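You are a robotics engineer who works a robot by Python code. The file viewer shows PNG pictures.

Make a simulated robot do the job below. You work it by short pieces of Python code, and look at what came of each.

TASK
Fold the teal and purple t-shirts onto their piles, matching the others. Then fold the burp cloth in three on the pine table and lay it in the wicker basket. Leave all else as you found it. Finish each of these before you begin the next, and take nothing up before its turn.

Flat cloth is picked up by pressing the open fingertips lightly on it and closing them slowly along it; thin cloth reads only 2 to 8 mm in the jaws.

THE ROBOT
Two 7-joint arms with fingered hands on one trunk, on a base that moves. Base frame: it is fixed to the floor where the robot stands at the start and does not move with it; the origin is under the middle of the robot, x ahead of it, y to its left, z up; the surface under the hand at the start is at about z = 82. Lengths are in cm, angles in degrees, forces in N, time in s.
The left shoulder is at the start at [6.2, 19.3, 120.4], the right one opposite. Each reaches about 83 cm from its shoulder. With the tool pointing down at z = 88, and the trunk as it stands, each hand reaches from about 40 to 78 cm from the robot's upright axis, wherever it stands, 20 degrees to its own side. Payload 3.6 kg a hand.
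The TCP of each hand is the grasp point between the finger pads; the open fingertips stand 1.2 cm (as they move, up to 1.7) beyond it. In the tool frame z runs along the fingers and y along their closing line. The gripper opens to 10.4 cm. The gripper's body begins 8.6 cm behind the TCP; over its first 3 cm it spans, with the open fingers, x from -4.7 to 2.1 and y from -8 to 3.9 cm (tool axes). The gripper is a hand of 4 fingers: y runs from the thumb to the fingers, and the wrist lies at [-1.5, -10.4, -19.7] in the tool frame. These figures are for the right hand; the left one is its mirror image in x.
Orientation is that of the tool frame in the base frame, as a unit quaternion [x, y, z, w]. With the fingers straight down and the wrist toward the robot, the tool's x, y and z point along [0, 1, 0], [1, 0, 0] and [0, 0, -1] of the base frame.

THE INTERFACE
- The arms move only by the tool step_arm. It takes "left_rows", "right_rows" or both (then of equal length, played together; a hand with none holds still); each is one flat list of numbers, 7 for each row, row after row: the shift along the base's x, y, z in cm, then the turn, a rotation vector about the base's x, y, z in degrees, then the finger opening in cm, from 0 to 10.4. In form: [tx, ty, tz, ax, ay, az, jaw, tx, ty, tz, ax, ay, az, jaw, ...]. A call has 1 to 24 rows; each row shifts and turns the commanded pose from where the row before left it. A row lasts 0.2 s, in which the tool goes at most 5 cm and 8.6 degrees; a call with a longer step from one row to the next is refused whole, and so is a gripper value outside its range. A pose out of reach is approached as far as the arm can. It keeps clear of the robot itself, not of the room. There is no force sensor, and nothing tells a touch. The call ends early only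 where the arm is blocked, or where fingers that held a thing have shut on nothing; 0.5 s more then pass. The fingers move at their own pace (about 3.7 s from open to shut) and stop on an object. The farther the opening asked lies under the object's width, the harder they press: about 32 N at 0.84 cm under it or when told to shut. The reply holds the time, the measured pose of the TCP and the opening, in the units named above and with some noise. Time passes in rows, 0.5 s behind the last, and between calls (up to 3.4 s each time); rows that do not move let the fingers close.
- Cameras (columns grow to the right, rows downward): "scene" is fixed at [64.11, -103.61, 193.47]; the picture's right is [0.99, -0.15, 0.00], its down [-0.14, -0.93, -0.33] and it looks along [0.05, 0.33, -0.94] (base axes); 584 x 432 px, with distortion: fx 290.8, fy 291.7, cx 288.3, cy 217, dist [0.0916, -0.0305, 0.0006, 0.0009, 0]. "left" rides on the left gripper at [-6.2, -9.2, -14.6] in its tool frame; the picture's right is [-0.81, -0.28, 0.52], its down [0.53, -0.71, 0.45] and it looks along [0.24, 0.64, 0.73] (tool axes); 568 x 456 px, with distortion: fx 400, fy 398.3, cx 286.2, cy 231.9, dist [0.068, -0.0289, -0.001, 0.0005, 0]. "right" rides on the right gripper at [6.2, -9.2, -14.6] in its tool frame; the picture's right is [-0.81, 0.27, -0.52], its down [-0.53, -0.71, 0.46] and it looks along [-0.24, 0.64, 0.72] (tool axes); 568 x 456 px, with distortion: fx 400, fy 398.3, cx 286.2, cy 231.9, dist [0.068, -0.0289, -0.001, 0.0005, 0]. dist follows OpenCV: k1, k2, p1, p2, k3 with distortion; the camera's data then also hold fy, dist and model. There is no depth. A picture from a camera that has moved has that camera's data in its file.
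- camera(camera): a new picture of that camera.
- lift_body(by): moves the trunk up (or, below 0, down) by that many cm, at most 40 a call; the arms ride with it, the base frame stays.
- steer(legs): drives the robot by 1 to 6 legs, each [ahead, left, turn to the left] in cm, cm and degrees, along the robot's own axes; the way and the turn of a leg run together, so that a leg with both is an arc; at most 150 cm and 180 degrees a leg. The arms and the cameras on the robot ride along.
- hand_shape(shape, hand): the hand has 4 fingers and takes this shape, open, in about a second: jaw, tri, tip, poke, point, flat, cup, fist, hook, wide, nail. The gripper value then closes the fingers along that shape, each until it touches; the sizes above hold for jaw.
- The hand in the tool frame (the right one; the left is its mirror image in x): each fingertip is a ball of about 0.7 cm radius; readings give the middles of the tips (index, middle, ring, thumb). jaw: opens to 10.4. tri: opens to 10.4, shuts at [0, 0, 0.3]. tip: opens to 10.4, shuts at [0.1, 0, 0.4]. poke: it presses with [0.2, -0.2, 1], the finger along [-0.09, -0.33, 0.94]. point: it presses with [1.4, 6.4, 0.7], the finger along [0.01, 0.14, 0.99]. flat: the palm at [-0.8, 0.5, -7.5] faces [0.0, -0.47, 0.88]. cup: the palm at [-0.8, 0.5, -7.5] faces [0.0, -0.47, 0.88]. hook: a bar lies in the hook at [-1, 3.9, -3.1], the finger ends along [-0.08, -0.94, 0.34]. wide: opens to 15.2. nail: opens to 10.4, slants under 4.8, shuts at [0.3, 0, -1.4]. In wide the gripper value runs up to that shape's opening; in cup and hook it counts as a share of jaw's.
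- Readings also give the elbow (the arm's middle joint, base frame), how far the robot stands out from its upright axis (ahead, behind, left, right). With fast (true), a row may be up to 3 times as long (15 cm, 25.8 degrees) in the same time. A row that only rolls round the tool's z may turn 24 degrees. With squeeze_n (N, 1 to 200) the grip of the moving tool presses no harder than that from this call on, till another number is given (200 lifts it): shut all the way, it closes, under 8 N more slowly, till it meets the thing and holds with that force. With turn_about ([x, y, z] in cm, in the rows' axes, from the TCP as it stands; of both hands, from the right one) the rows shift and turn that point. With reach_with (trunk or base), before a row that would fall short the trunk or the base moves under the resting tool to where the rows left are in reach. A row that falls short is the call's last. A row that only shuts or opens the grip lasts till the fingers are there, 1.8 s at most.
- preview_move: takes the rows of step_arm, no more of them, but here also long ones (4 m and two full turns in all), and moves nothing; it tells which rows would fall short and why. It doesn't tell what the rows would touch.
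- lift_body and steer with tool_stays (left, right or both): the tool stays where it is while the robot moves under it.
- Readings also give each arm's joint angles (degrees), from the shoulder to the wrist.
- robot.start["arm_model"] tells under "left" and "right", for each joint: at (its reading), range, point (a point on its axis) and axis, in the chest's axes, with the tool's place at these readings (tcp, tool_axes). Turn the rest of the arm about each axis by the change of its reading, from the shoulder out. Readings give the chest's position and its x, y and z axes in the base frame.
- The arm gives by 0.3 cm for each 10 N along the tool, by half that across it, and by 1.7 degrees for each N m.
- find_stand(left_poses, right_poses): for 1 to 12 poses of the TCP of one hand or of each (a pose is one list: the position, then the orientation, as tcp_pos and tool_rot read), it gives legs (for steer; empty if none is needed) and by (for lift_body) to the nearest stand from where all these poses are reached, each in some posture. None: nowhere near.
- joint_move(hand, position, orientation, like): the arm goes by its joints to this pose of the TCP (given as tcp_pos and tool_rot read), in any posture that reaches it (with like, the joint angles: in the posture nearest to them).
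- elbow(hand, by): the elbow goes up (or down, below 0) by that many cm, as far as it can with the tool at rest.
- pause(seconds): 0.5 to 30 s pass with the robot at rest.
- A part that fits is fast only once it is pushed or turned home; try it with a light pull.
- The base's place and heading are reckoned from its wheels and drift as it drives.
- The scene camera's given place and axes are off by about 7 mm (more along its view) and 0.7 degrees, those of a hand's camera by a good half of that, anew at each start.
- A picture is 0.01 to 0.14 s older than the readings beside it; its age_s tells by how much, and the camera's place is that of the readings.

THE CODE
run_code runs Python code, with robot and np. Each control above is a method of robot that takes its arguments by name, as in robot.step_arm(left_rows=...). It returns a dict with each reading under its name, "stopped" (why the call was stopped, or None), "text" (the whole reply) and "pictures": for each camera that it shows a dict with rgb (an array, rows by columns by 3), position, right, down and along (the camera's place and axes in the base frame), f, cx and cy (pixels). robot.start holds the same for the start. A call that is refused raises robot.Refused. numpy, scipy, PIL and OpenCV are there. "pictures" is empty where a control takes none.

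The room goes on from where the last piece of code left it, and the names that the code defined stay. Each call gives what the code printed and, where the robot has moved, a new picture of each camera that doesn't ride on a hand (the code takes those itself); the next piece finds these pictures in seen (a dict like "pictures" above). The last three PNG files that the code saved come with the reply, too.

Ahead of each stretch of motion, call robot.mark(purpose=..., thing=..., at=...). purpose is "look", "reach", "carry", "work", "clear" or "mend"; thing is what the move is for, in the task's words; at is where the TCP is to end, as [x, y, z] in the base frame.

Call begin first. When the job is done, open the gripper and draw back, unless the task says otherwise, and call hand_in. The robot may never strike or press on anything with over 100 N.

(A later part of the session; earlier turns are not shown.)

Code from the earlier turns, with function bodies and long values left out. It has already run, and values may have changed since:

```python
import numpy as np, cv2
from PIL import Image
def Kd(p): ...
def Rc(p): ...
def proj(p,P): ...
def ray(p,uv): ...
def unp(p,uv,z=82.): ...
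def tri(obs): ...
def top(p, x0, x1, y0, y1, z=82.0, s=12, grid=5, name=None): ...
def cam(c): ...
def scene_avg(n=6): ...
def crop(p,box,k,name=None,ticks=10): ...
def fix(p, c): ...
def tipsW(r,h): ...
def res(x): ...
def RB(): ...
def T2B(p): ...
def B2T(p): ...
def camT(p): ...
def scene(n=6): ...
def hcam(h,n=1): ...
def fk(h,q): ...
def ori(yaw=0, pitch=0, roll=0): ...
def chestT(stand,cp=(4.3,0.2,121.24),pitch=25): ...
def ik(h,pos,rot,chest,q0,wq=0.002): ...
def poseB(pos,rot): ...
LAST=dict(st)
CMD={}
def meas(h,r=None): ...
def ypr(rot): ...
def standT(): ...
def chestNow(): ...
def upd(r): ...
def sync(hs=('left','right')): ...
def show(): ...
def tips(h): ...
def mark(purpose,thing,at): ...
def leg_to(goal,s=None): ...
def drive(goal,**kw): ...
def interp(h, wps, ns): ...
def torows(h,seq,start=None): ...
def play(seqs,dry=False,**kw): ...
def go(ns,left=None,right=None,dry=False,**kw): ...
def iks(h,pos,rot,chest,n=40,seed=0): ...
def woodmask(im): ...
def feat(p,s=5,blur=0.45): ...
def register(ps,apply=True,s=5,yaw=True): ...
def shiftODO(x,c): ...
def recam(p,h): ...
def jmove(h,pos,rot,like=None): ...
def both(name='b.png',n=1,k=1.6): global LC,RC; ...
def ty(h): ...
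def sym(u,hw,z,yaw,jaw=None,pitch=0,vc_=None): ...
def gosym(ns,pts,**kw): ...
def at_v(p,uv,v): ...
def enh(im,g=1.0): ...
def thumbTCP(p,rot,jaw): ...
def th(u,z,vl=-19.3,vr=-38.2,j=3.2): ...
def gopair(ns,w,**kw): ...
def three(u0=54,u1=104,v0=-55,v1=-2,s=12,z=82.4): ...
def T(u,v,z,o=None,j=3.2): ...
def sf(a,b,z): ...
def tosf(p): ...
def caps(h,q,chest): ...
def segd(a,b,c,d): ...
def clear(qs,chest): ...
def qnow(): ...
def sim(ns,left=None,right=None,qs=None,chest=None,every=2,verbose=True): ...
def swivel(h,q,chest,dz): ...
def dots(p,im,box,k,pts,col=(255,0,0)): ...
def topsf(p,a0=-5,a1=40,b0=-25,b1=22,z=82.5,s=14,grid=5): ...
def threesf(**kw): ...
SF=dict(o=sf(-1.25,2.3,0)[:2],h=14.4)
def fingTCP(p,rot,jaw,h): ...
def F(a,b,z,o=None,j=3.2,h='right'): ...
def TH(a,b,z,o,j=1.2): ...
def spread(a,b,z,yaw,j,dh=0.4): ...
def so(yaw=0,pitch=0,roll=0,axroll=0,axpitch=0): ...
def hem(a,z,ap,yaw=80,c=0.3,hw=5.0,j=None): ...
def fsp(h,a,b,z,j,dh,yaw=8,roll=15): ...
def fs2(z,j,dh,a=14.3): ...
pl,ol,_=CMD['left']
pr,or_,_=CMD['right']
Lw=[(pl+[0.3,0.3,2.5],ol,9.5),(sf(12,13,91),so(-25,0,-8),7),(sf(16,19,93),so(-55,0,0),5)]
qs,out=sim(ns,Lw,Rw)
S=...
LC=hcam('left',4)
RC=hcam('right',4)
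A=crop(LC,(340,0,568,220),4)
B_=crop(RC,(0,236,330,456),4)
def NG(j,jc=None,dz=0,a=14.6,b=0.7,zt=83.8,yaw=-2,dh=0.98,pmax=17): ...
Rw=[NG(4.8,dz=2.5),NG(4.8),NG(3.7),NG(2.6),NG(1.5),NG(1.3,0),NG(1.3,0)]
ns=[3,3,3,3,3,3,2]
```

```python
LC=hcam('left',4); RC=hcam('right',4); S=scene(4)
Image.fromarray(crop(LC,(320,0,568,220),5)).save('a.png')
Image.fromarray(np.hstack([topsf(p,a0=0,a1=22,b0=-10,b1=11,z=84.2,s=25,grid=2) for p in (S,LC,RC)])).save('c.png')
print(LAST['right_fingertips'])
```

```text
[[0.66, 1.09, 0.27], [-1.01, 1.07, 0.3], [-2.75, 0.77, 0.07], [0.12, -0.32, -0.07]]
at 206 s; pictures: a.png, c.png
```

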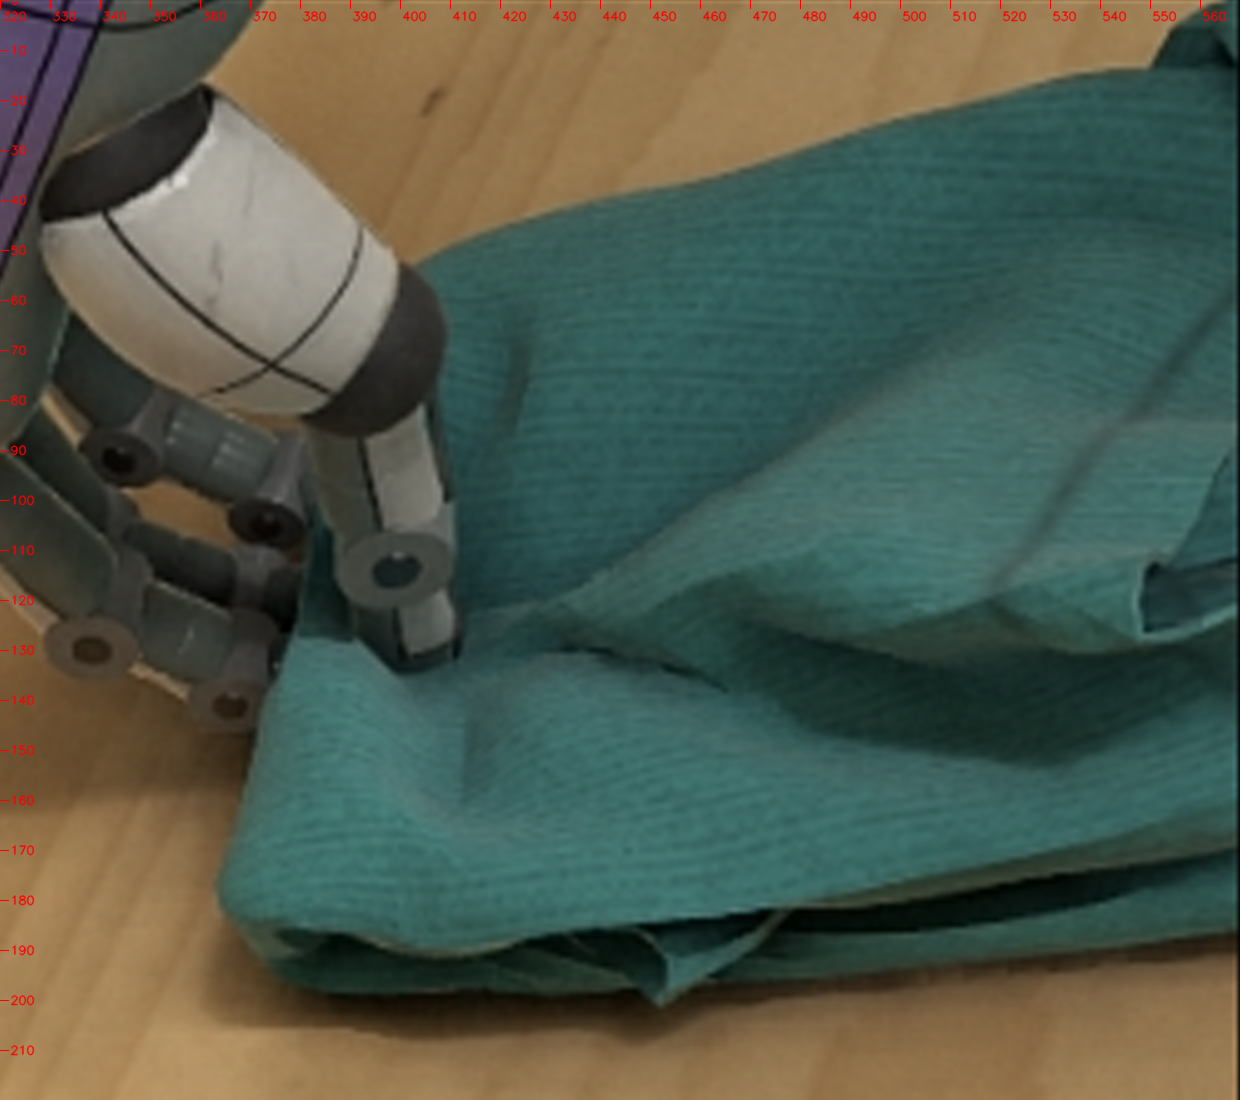

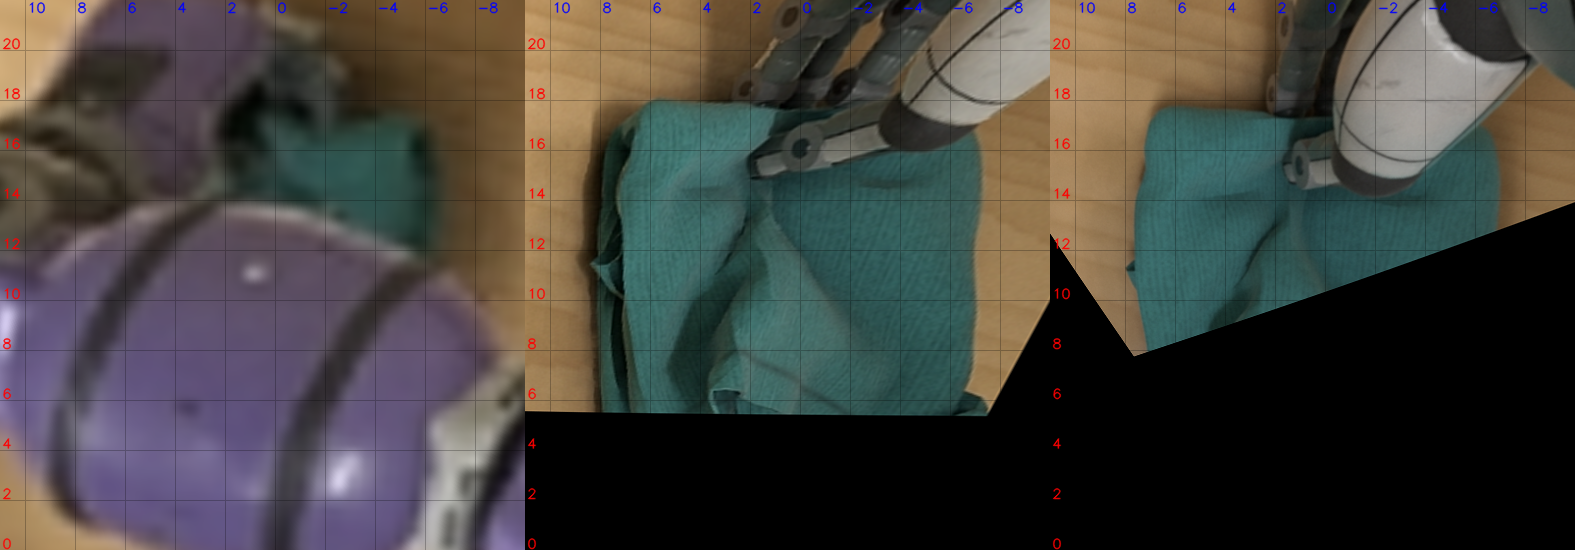

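```python
Rw=[(sf(15.4,0.7,87),so(-2,-14,0),0),(sf(13.5,0.7,92),so(-2,-8,0),0)]
mark('carry','teal t-shirt',(64,-82,87))
go([4,4],right=Rw)
both('b.png',2); print(LAST['right_fingertips'])
```

```text
left [70.02 -4.08 93.03] [-40.5   0.   -0.4] jaw 4.97 err [-0.02 -0.13  0.03] q [91, 72, -76, 114, 88, -48, -14] elb [ 37.  16. 116.]
right [ 72.18 -22.31  92.01] [12.6 -8.4  0.1] jaw 0.86 err [ 0.   -0.01  0.01] q [85, 17, -73, 113, 36, -103, 79] elb [ 67. -53. 106.]
stand [ 29.7 -35.2  11.9] chest [ 33.8 -34.1 121.2] t 208.2
[[0.62, 1.23, 0.35], [-1.07, 1.04, 0.31], [-2.85, 0.75, 0.13], [0.02, -0.33, 0.02]]
at 208 s; pictures: scene, b.png
```

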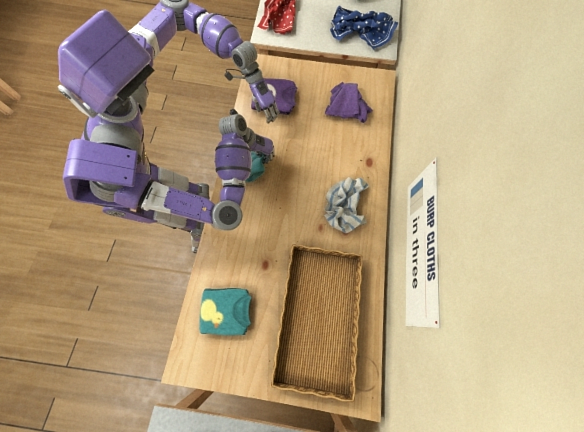

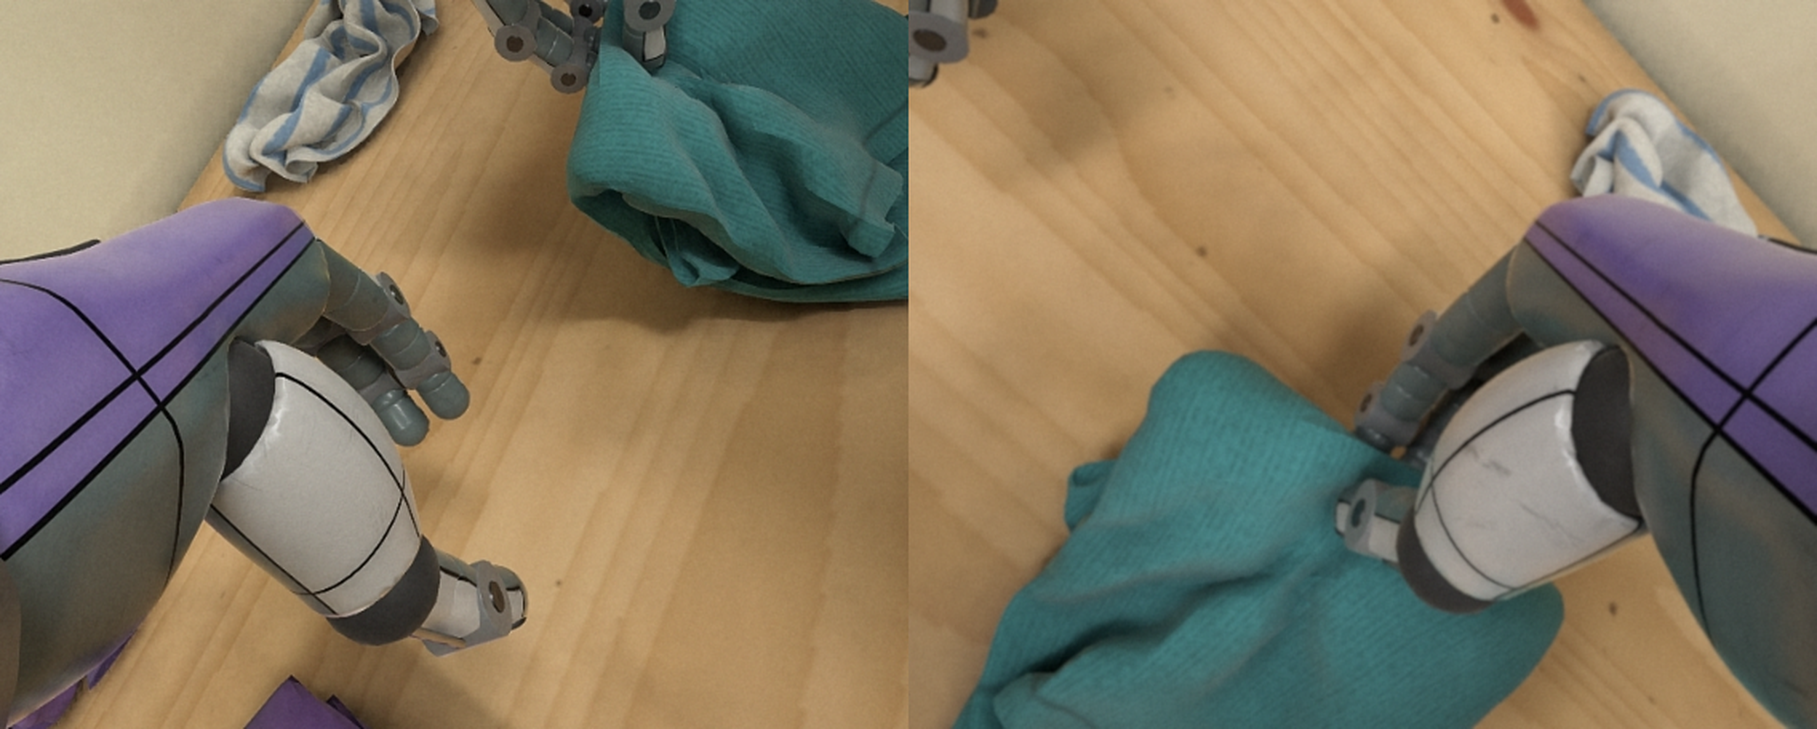

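```python
LC=hcam('left',4); RC=hcam('right',4); S=scene(6)
Image.fromarray(crop(LC,(320,0,568,220),5)).save('a.png')
Image.fromarray(crop(RC,(0,190,440,456),3)).save('b.png')
Image.fromarray(crop(S,(220,110,300,200),10)).save('c.png')
print(LC['position'],RC['position'])
```

```text
[ 58.9311266   -2.70769099 107.78155575] [ 64.15743049 -17.57271762 107.68486275]
at 208 s; pictures: a.png, b.png, c.png
```

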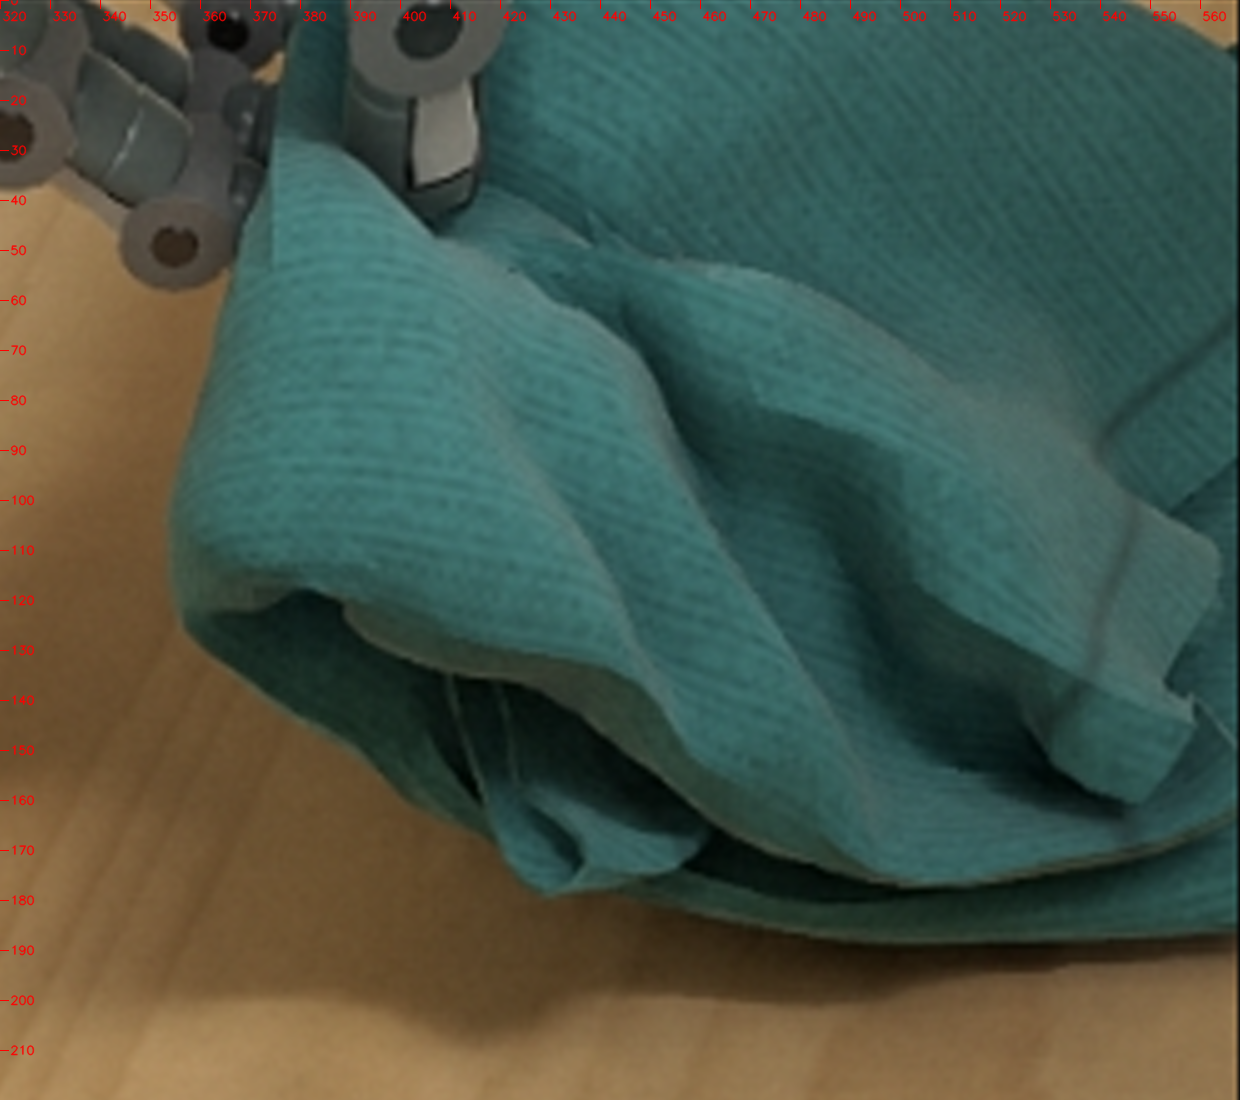

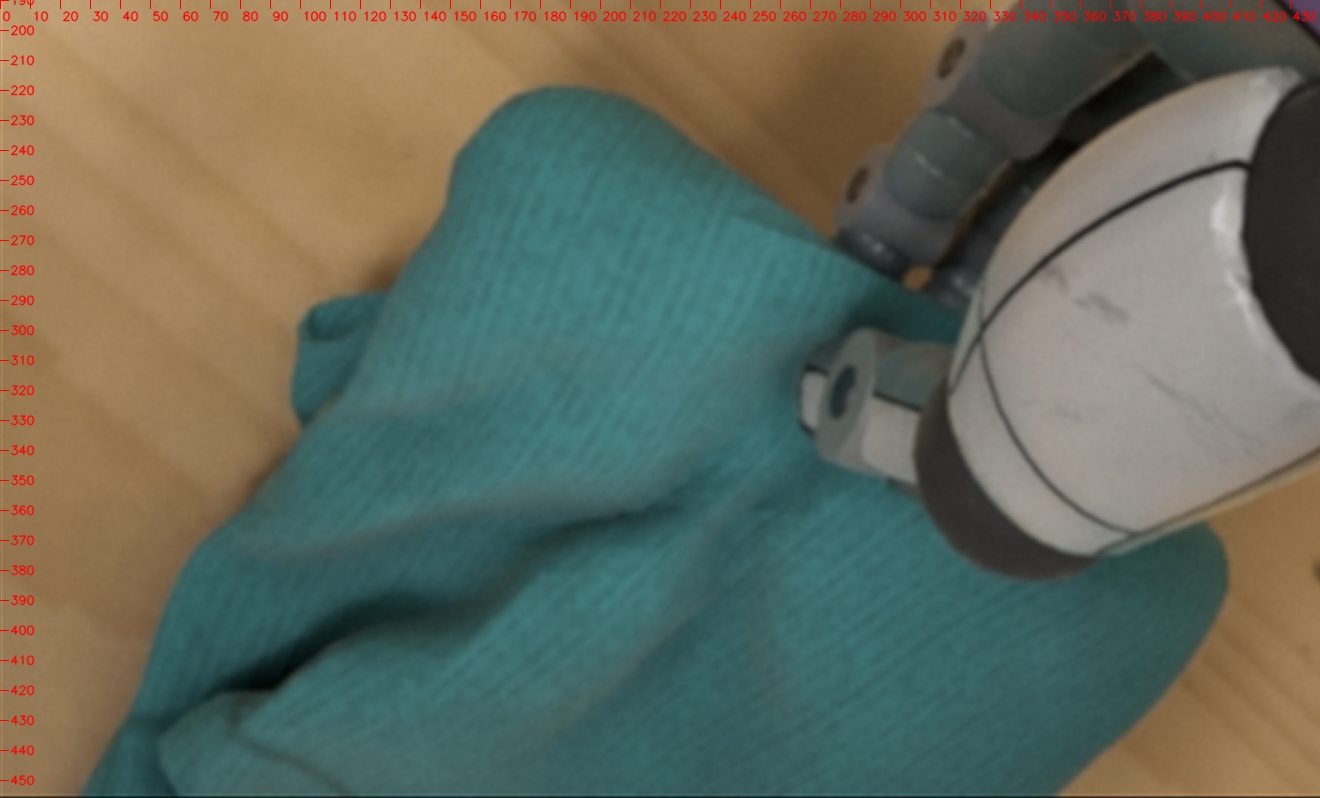

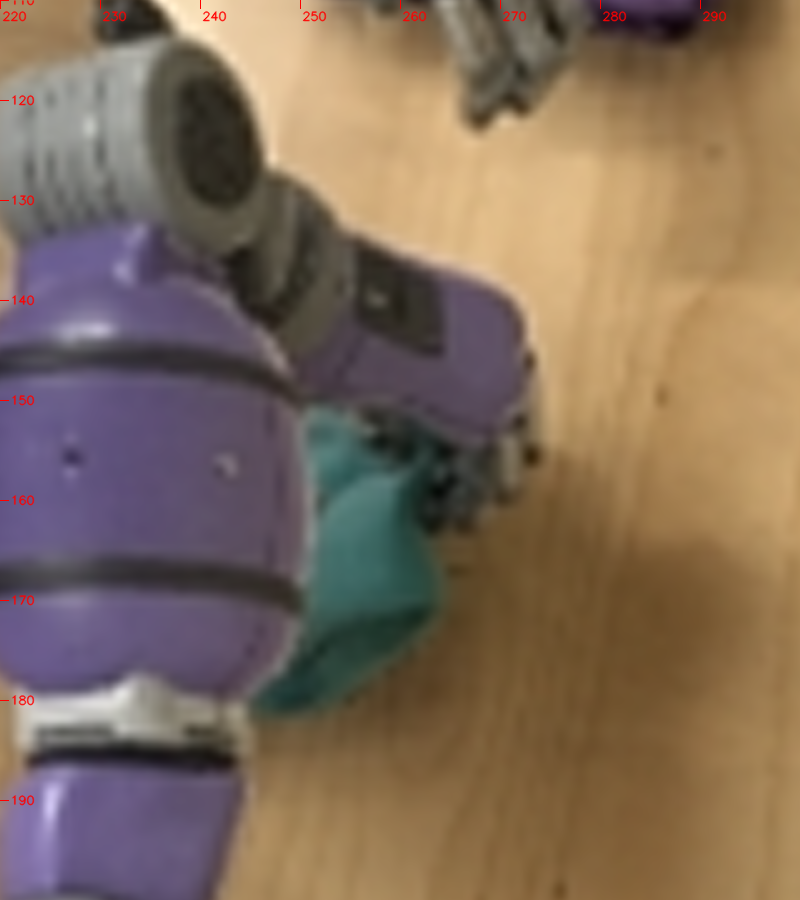

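```python
Rw=[(sf(11,0.7,98),so(-2,5,0),0),(sf(10,0.7,103.5),so(-2,20,0),0)]
Lw=[(sf(14.5,20,95),so(-70,5,0),5),(sf(13,20.5,96),so(-85,10,0),5)]
ns=[4,5]
qs,out=sim(ns,Lw,Rw)
if min(o[1] for o in out)>0 and max(o[4] for o in out)<0.3:
    go(ns,Lw,Rw); both('b.png',2); S=scene(4); Image.fromarray(crop(S,(200,100,300,210),8)).save('c.png')
```

```text
0:12.6 fing-palm e0.0 low99palm | 2:13.5 fing-fing e0.0 low100palm | 4:13.8 fing-fing e0.0 low101palm | 6:14.1 fing-fing e0.0 low101palm | 8:14.5 fing-fing e0.0 low101palm
{'left': [87, 75, -69, 105, 124, -61, -66], 'right': [114, 14, -93, 136, 34, -115, 110]}
left [66.75 -3.35 96.01] [-70.9  10.1  -0.1] jaw 4.97 err [-0.02 -0.11  0.01] q [88, 75, -70, 105, 124, -61, -66] elb [ 35.  16. 116.]
right [ 68.82 -23.1  103.53] [12.5 19.7  0.1] jaw 0.75 err [0.04 0.07 0.03] q [113, 14, -93, 136, 34, -115, 109] elb [ 71. -51. 119.]
stand [ 29.7 -35.2  11.9] chest [ 33.8 -34.  121.2] t 210.7
at 213 s; pictures: scene, b.png, c.png
```

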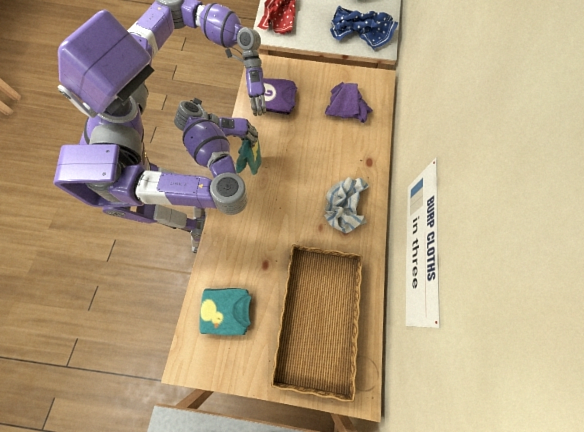

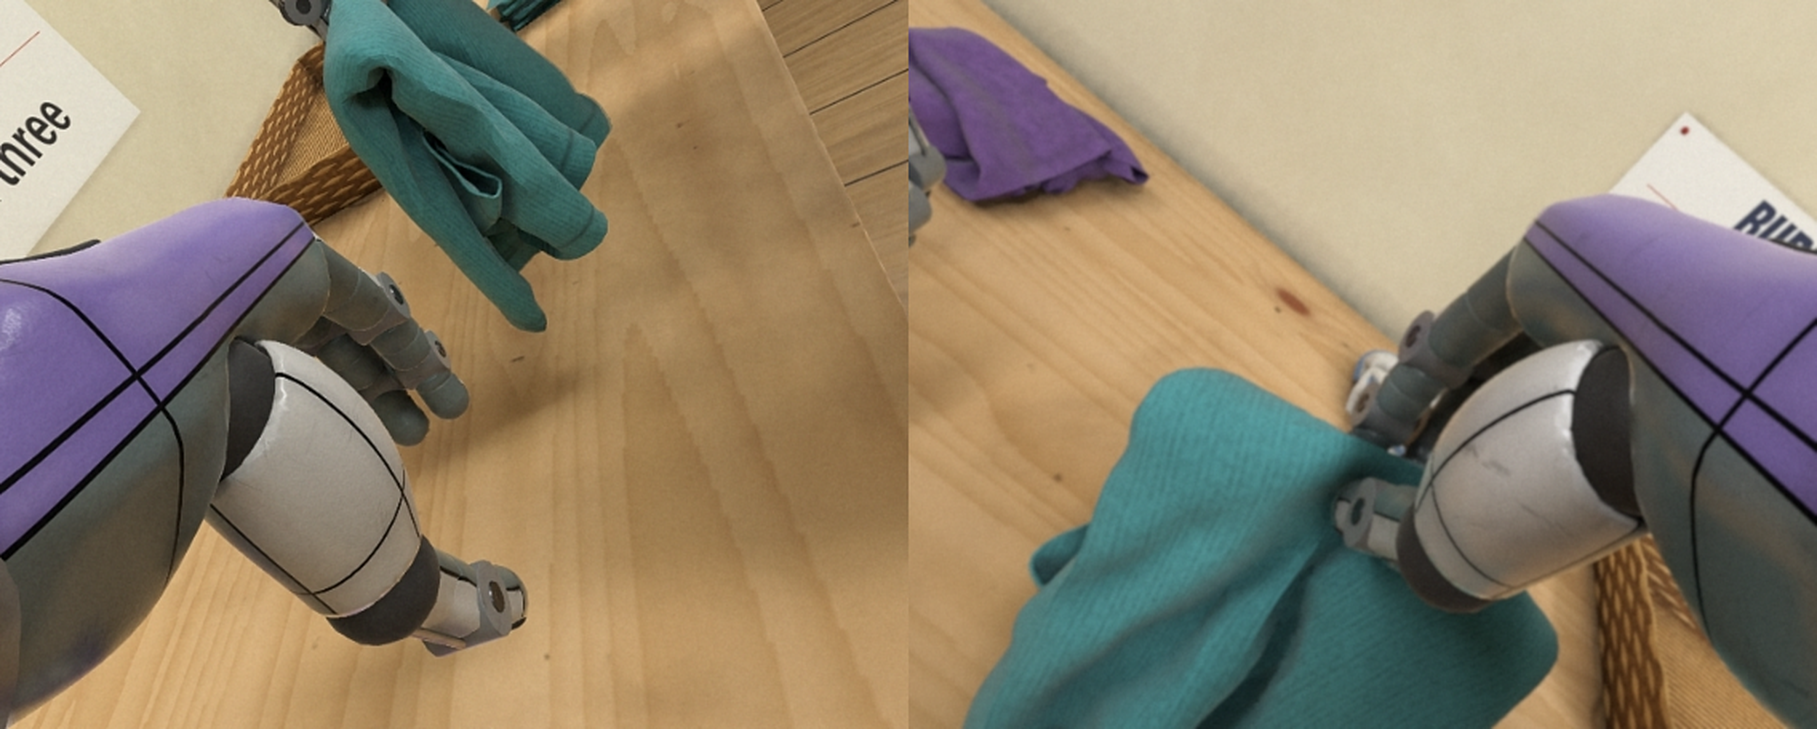

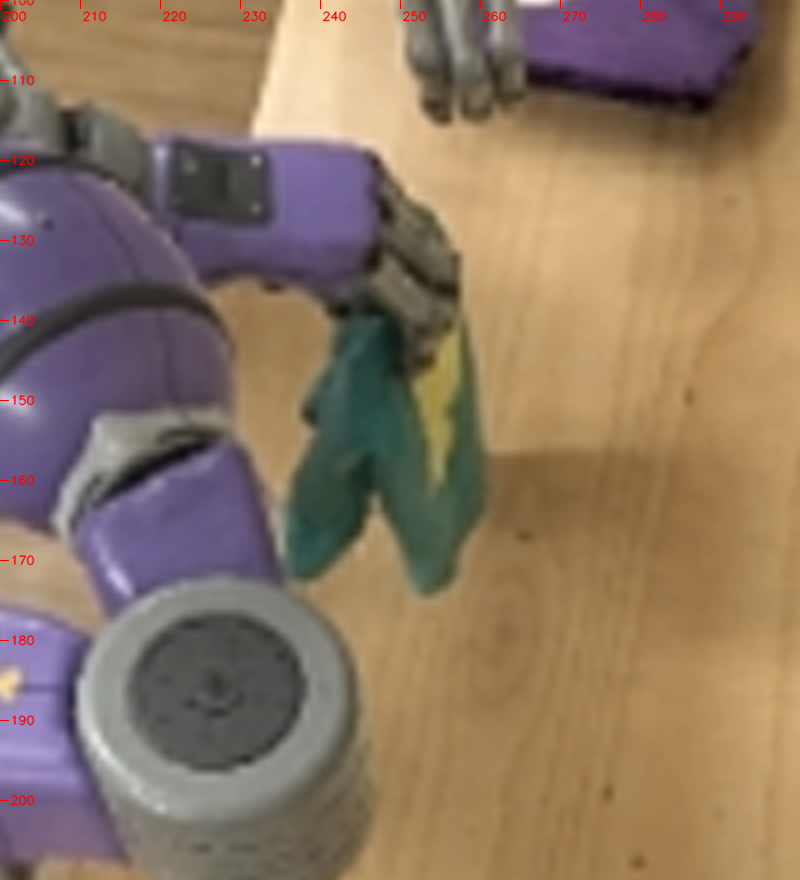

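```python
def at_b(p,uv,b):
    v=ray(p,uv)[0]; h=np.radians(SF['h']); n=np.array([-np.sin(h),np.cos(h),0]); t=(b-n@(p['position']-np.r_[SF['o'],0]))/(n@v); X=p['position']+t*v
    return np.round(np.r_[tosf(X),X[2]],1)
LC=hcam('left',4)
Image.fromarray(crop(LC,(180,0,420,230),5)).save('a.png')
for nm,uv,bs in [('neck L',(337,207),(4,5,6.5)),('hem L',(365,161),(5,6,7)),('hem mid',(366,118),(0,1.5,3)),('hem R',(380,78),(-6,-5,-3)),('nose L',(205,30),(6,7)),('sleeve',(310,122),(7,8))]:
    print(nm,[at_b(LC,uv,b).tolist() for b in bs])
for nm,uv,bs in [('sh R',(254,174),(-5,-6,-7)),('hem R',(237,172),(-5,-6,-7))]:
    print(nm,[at_b(S,uv,b).tolist() for b in bs])
print(tri([(LC,(380,78)),(S,(237,172))]))
```

```text
neck L [[12.0, 4.0, 86.0], [11.7, 5.0, 86.8], [11.4, 6.5, 88.0]]
hem L [[7.7, 5.0, 89.5], [7.6, 6.0, 90.2], [7.5, 7.0, 90.9]]
hem mid [[6.0, -0.0, 89.7], [6.0, 1.5, 90.6], [6.0, 3.0, 91.5]]
hem R [[3.2, -6.0, 89.0], [3.2, -5.0, 89.5], [3.4, -3.0, 90.6]]
nose L [[11.2, 6.0, 104.1], [11.0, 7.0, 104.3]]
sleeve [[9.2, 7.0, 96.1], [9.0, 8.0, 96.6]]
sh R [[10.3, -5.0, 88.5], [10.4, -6.0, 90.4], [10.5, -7.0, 92.3]]
hem R [[3.9, -5.0, 91.3], [4.2, -6.0, 93.1], [4.4, -7.0, 95.0]]
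(array([ 63.72580633, -29.54464173,  89.87859262]), [array([-2.1,  1.7]), array([-0.6,  0. ])])
at 213 s; pictures: a.png
```

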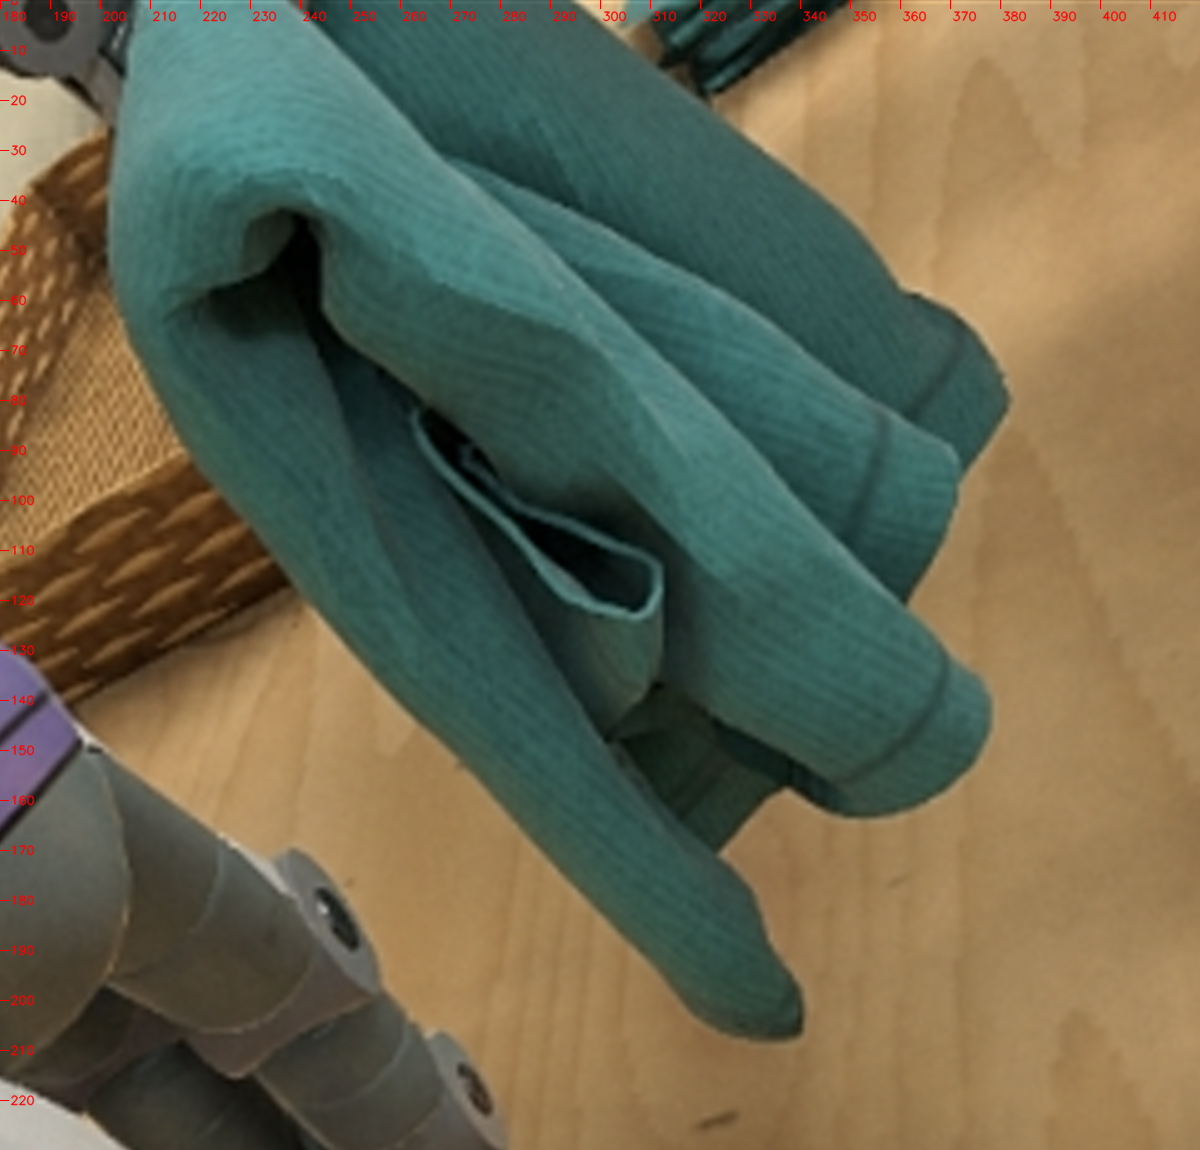

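```python
SFteal=dict(SF)
mark('carry','teal t-shirt',(63,-82,87.3))
drive((19,-67,8.5))
both('b.png',2); S=scene(4)
x=register([LC,RC],apply=False)
Image.fromarray(top(S,50,100,-100,-45,z=85.3,s=16)).save('a.png')
```

```text
left [ 57.99 -37.2   96.09] [-74.3  10.   -0.1] jaw 4.97 err [0. 0. 0.] q [88, 75, -70, 105, 124, -61, -66] elb [ 28. -16. 116.]
right [ 58.94 -57.09 103.49] [ 9.1 20.   0.1] jaw 0.75 err [0. 0. 0.] q [113, 14, -93, 136, 34, -115, 109] elb [ 59. -85. 119.]
stand [ 19.1 -66.5   8.3] chest [ 23.3 -66.  121.2] t 215.6
reg [-0.17  0.06 -0.18] ncc 0.59 n 17978 c [ 87. -38.]
at 217 s; pictures: scene, b.png, a.png
```

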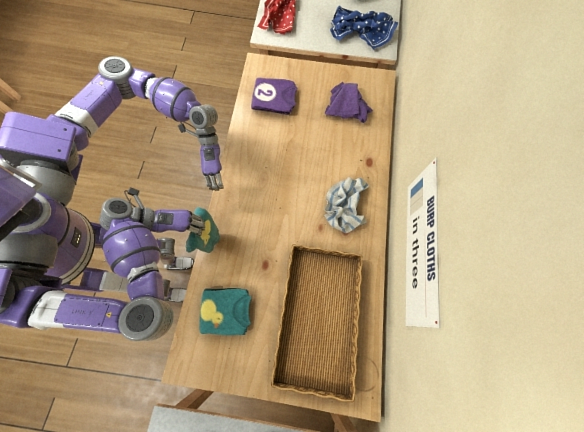

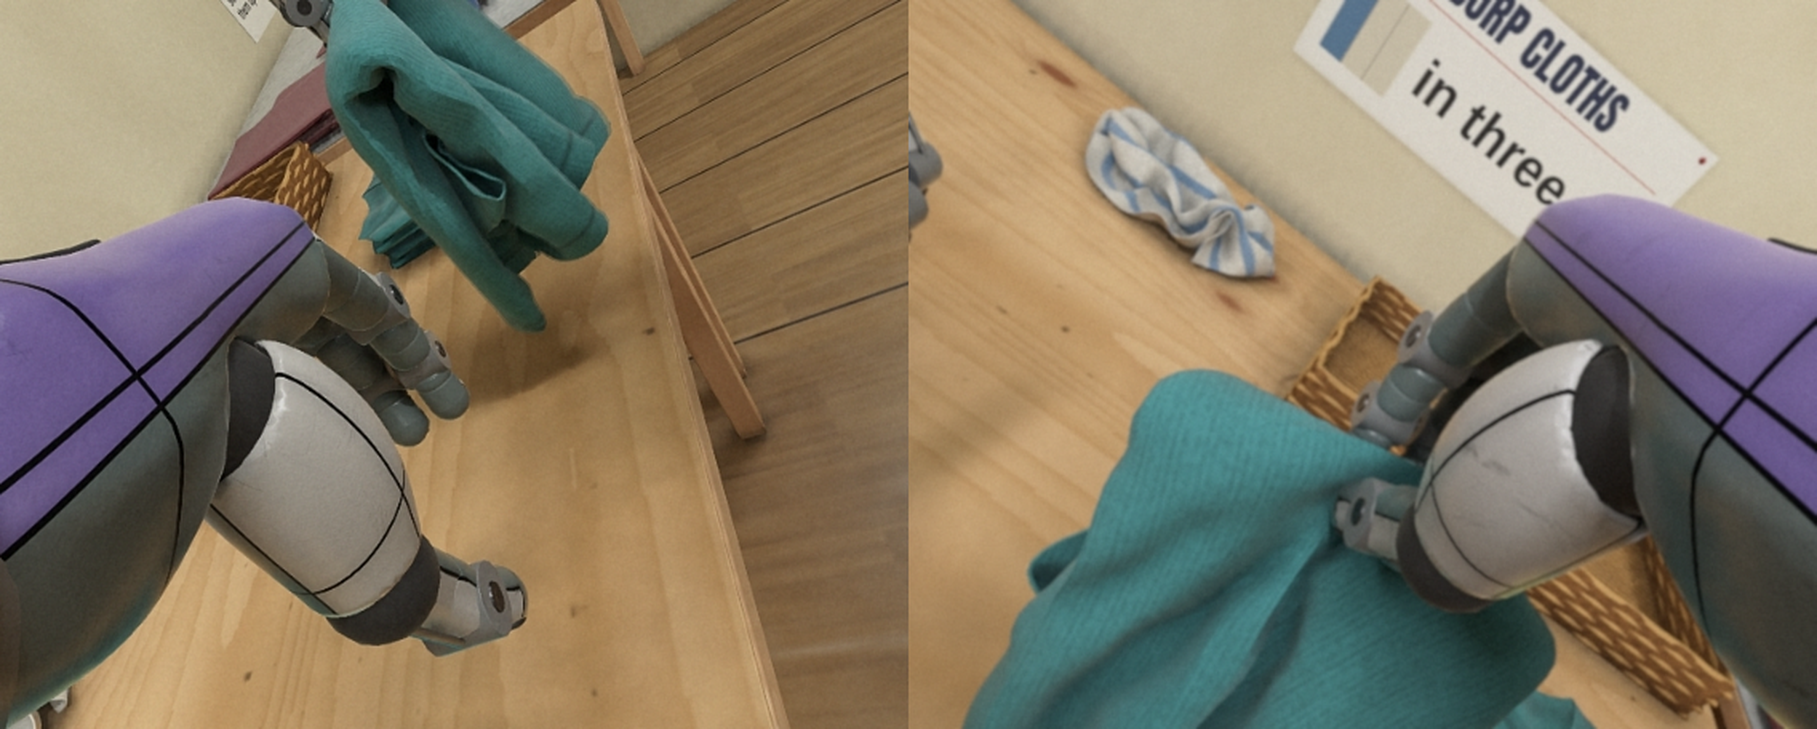

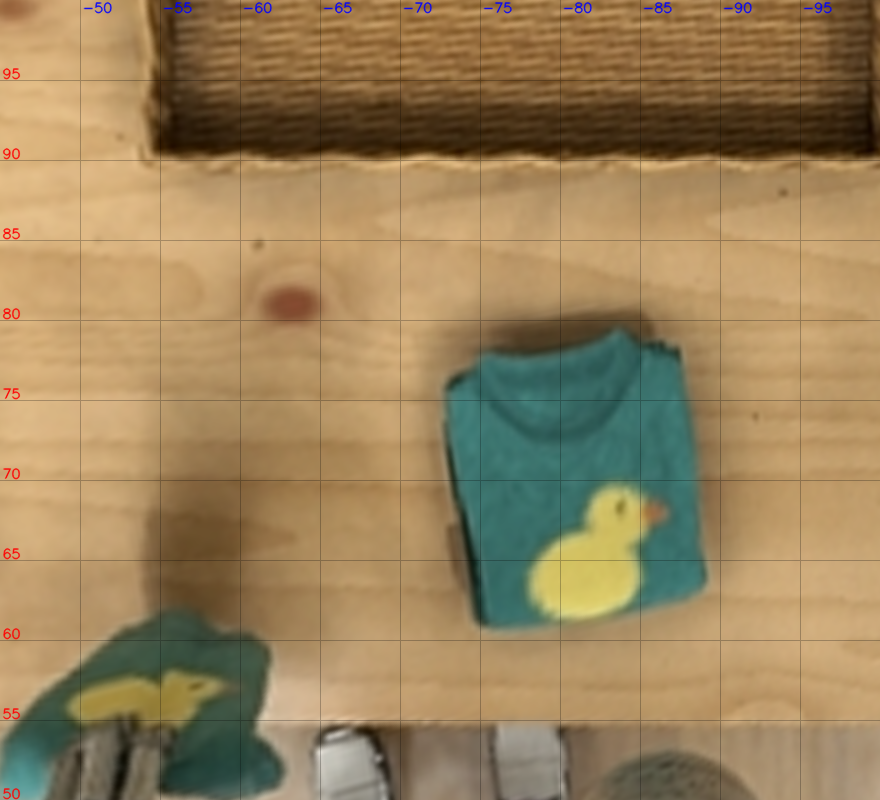

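```python
shiftODO(x[0],x[1]); sync()
Image.fromarray(crop(LC,(110,0,210,50),8)).save('c.png')
SF.update(o=np.array([62.0,-82.05]),h=8.5)
Rw=[((73,-65,105),so(2,20,0),0),(sf(22.5,0.8,103),so(2,22,0),0),(sf(23.3,0.3,98.3),so(2,25,0),0)]
Lw=[((63,-43,96),ori(-75,8,0),5),((70,-54,96),ori(-78,5,0),5),((71,-56,95),ori(-78,5,0),5)]
ns=[7,8,4]
qs,out=sim(ns,Lw,Rw)
if min(o[1] for o in out)>1 and max(o[4] for o in out)<0.3:
    go(ns,Lw,Rw); both('b.png',2); S=scene(4); Image.fromarray(crop(S,(180,260,310,360),8)).save('a.png')
```

```text
0:14.8 fing-thumb e0.0 low101palm | 2:15.6 fing-thumb e0.0 low101palm | 4:16.6 fing-thumb e0.0 low101palm | 6:16.7 fing-cam e0.0 low101palm | 8:16.8 fing-cam e0.0 low101palm | 10:17.1 fing-cam e0.0 low101palm | 12:17.0 fing-cam e0.0 low101palm | 14:16.1 fing-cam e0.0 low101palm | 16:14.6 fing-cam e0.0 low101palm | 18:13.3 fing-cam e0.0 low100palm
{'left': [99, 34, -78, 84, 105, -60, -46], 'right': [106, 56, -95, 105, 21, -48, 78]}
left [ 71.06 -55.85  94.96] [-78.    5.2   0.2] jaw 4.97 err [ 0.06  0.15 -0.04] q [98, 34, -76, 84, 104, -60, -45] elb [ 46. -27. 113.]
right [ 84.99 -78.2   98.26] [10.6 25.2 -0.1] jaw 0.74 err [-0.01  0.11 -0.04] q [106, 56, -95, 105, 20, -48, 79] elb [  51. -106.  117.]
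stand [ 18.8 -66.2   8.2] chest [ 23.  -65.6 121.3] t 221.5
at 222 s; pictures: scene, c.png, b.png, a.png
```

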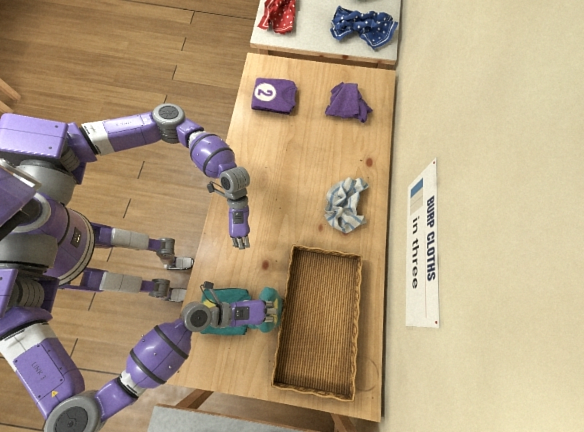

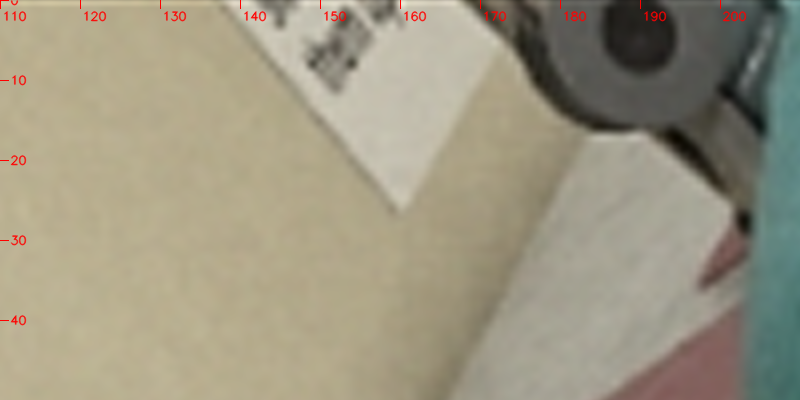

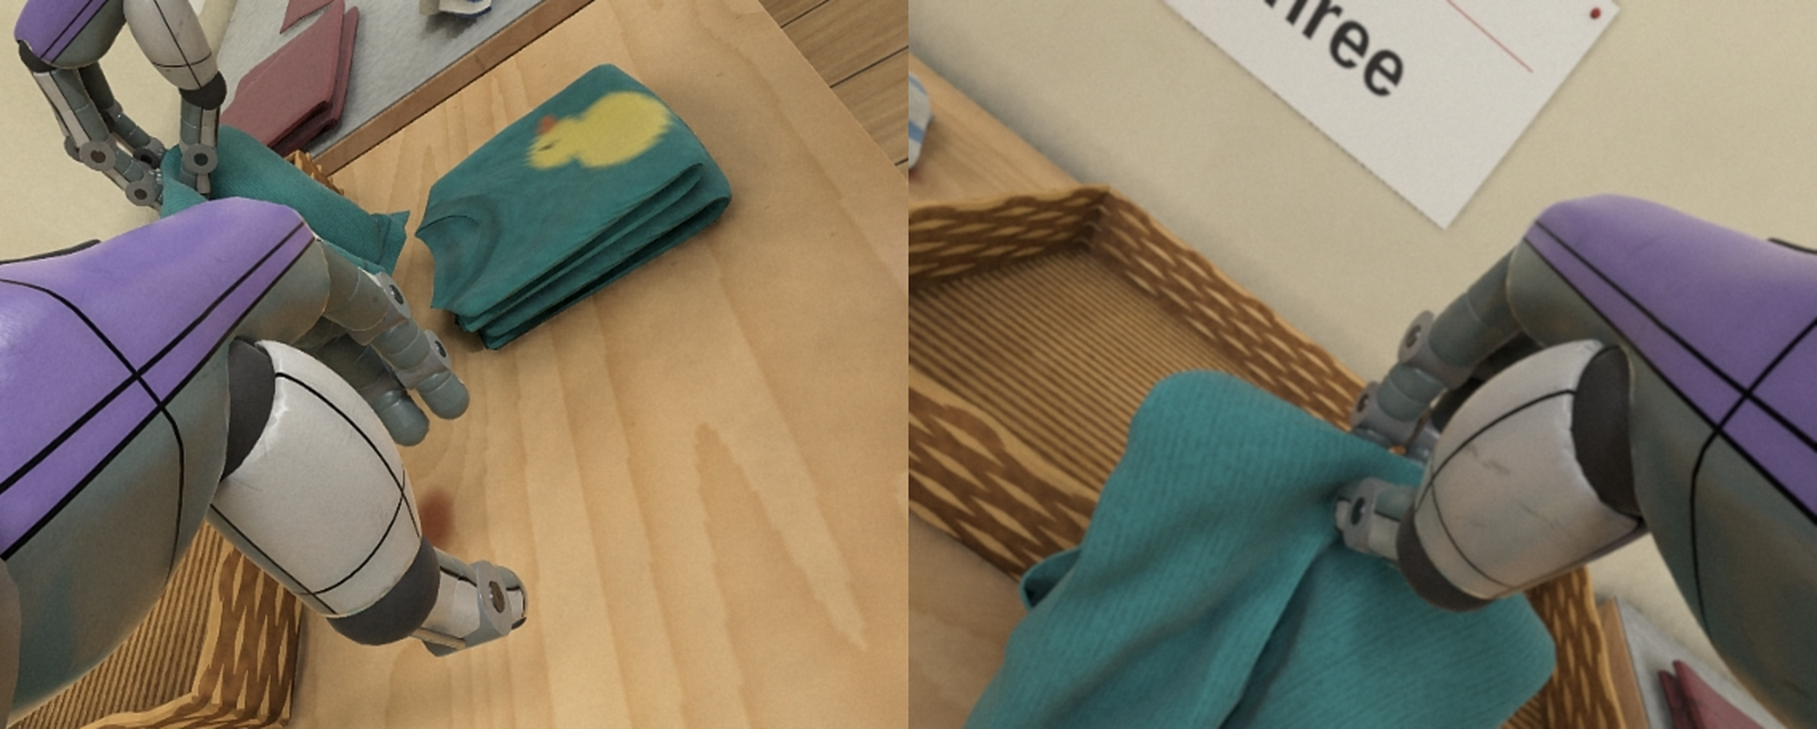

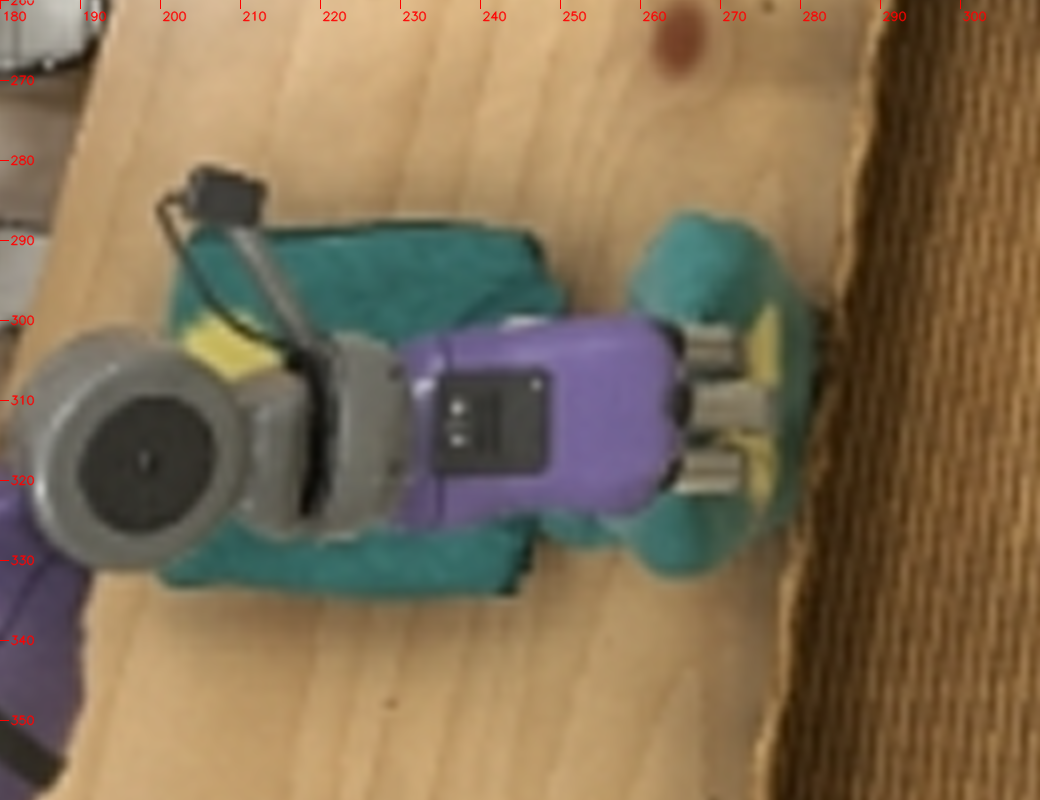

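```python
Image.fromarray(np.hstack([topsf(S,a0=-4,a1=30,b0=-12,b1=12,z=97.5,s=20,grid=2),topsf(S,a0=-4,a1=30,b0=-12,b1=12,z=85.3,s=20,grid=2),topsf(LC,a0=-4,a1=30,b0=-12,b1=12,z=85.3,s=20,grid=2)])).save('a.png')
Image.fromarray(crop(LC,(220,20,470,230),5)).save('b.png')
```

```text
at 222 s; pictures: a.png, b.png
```

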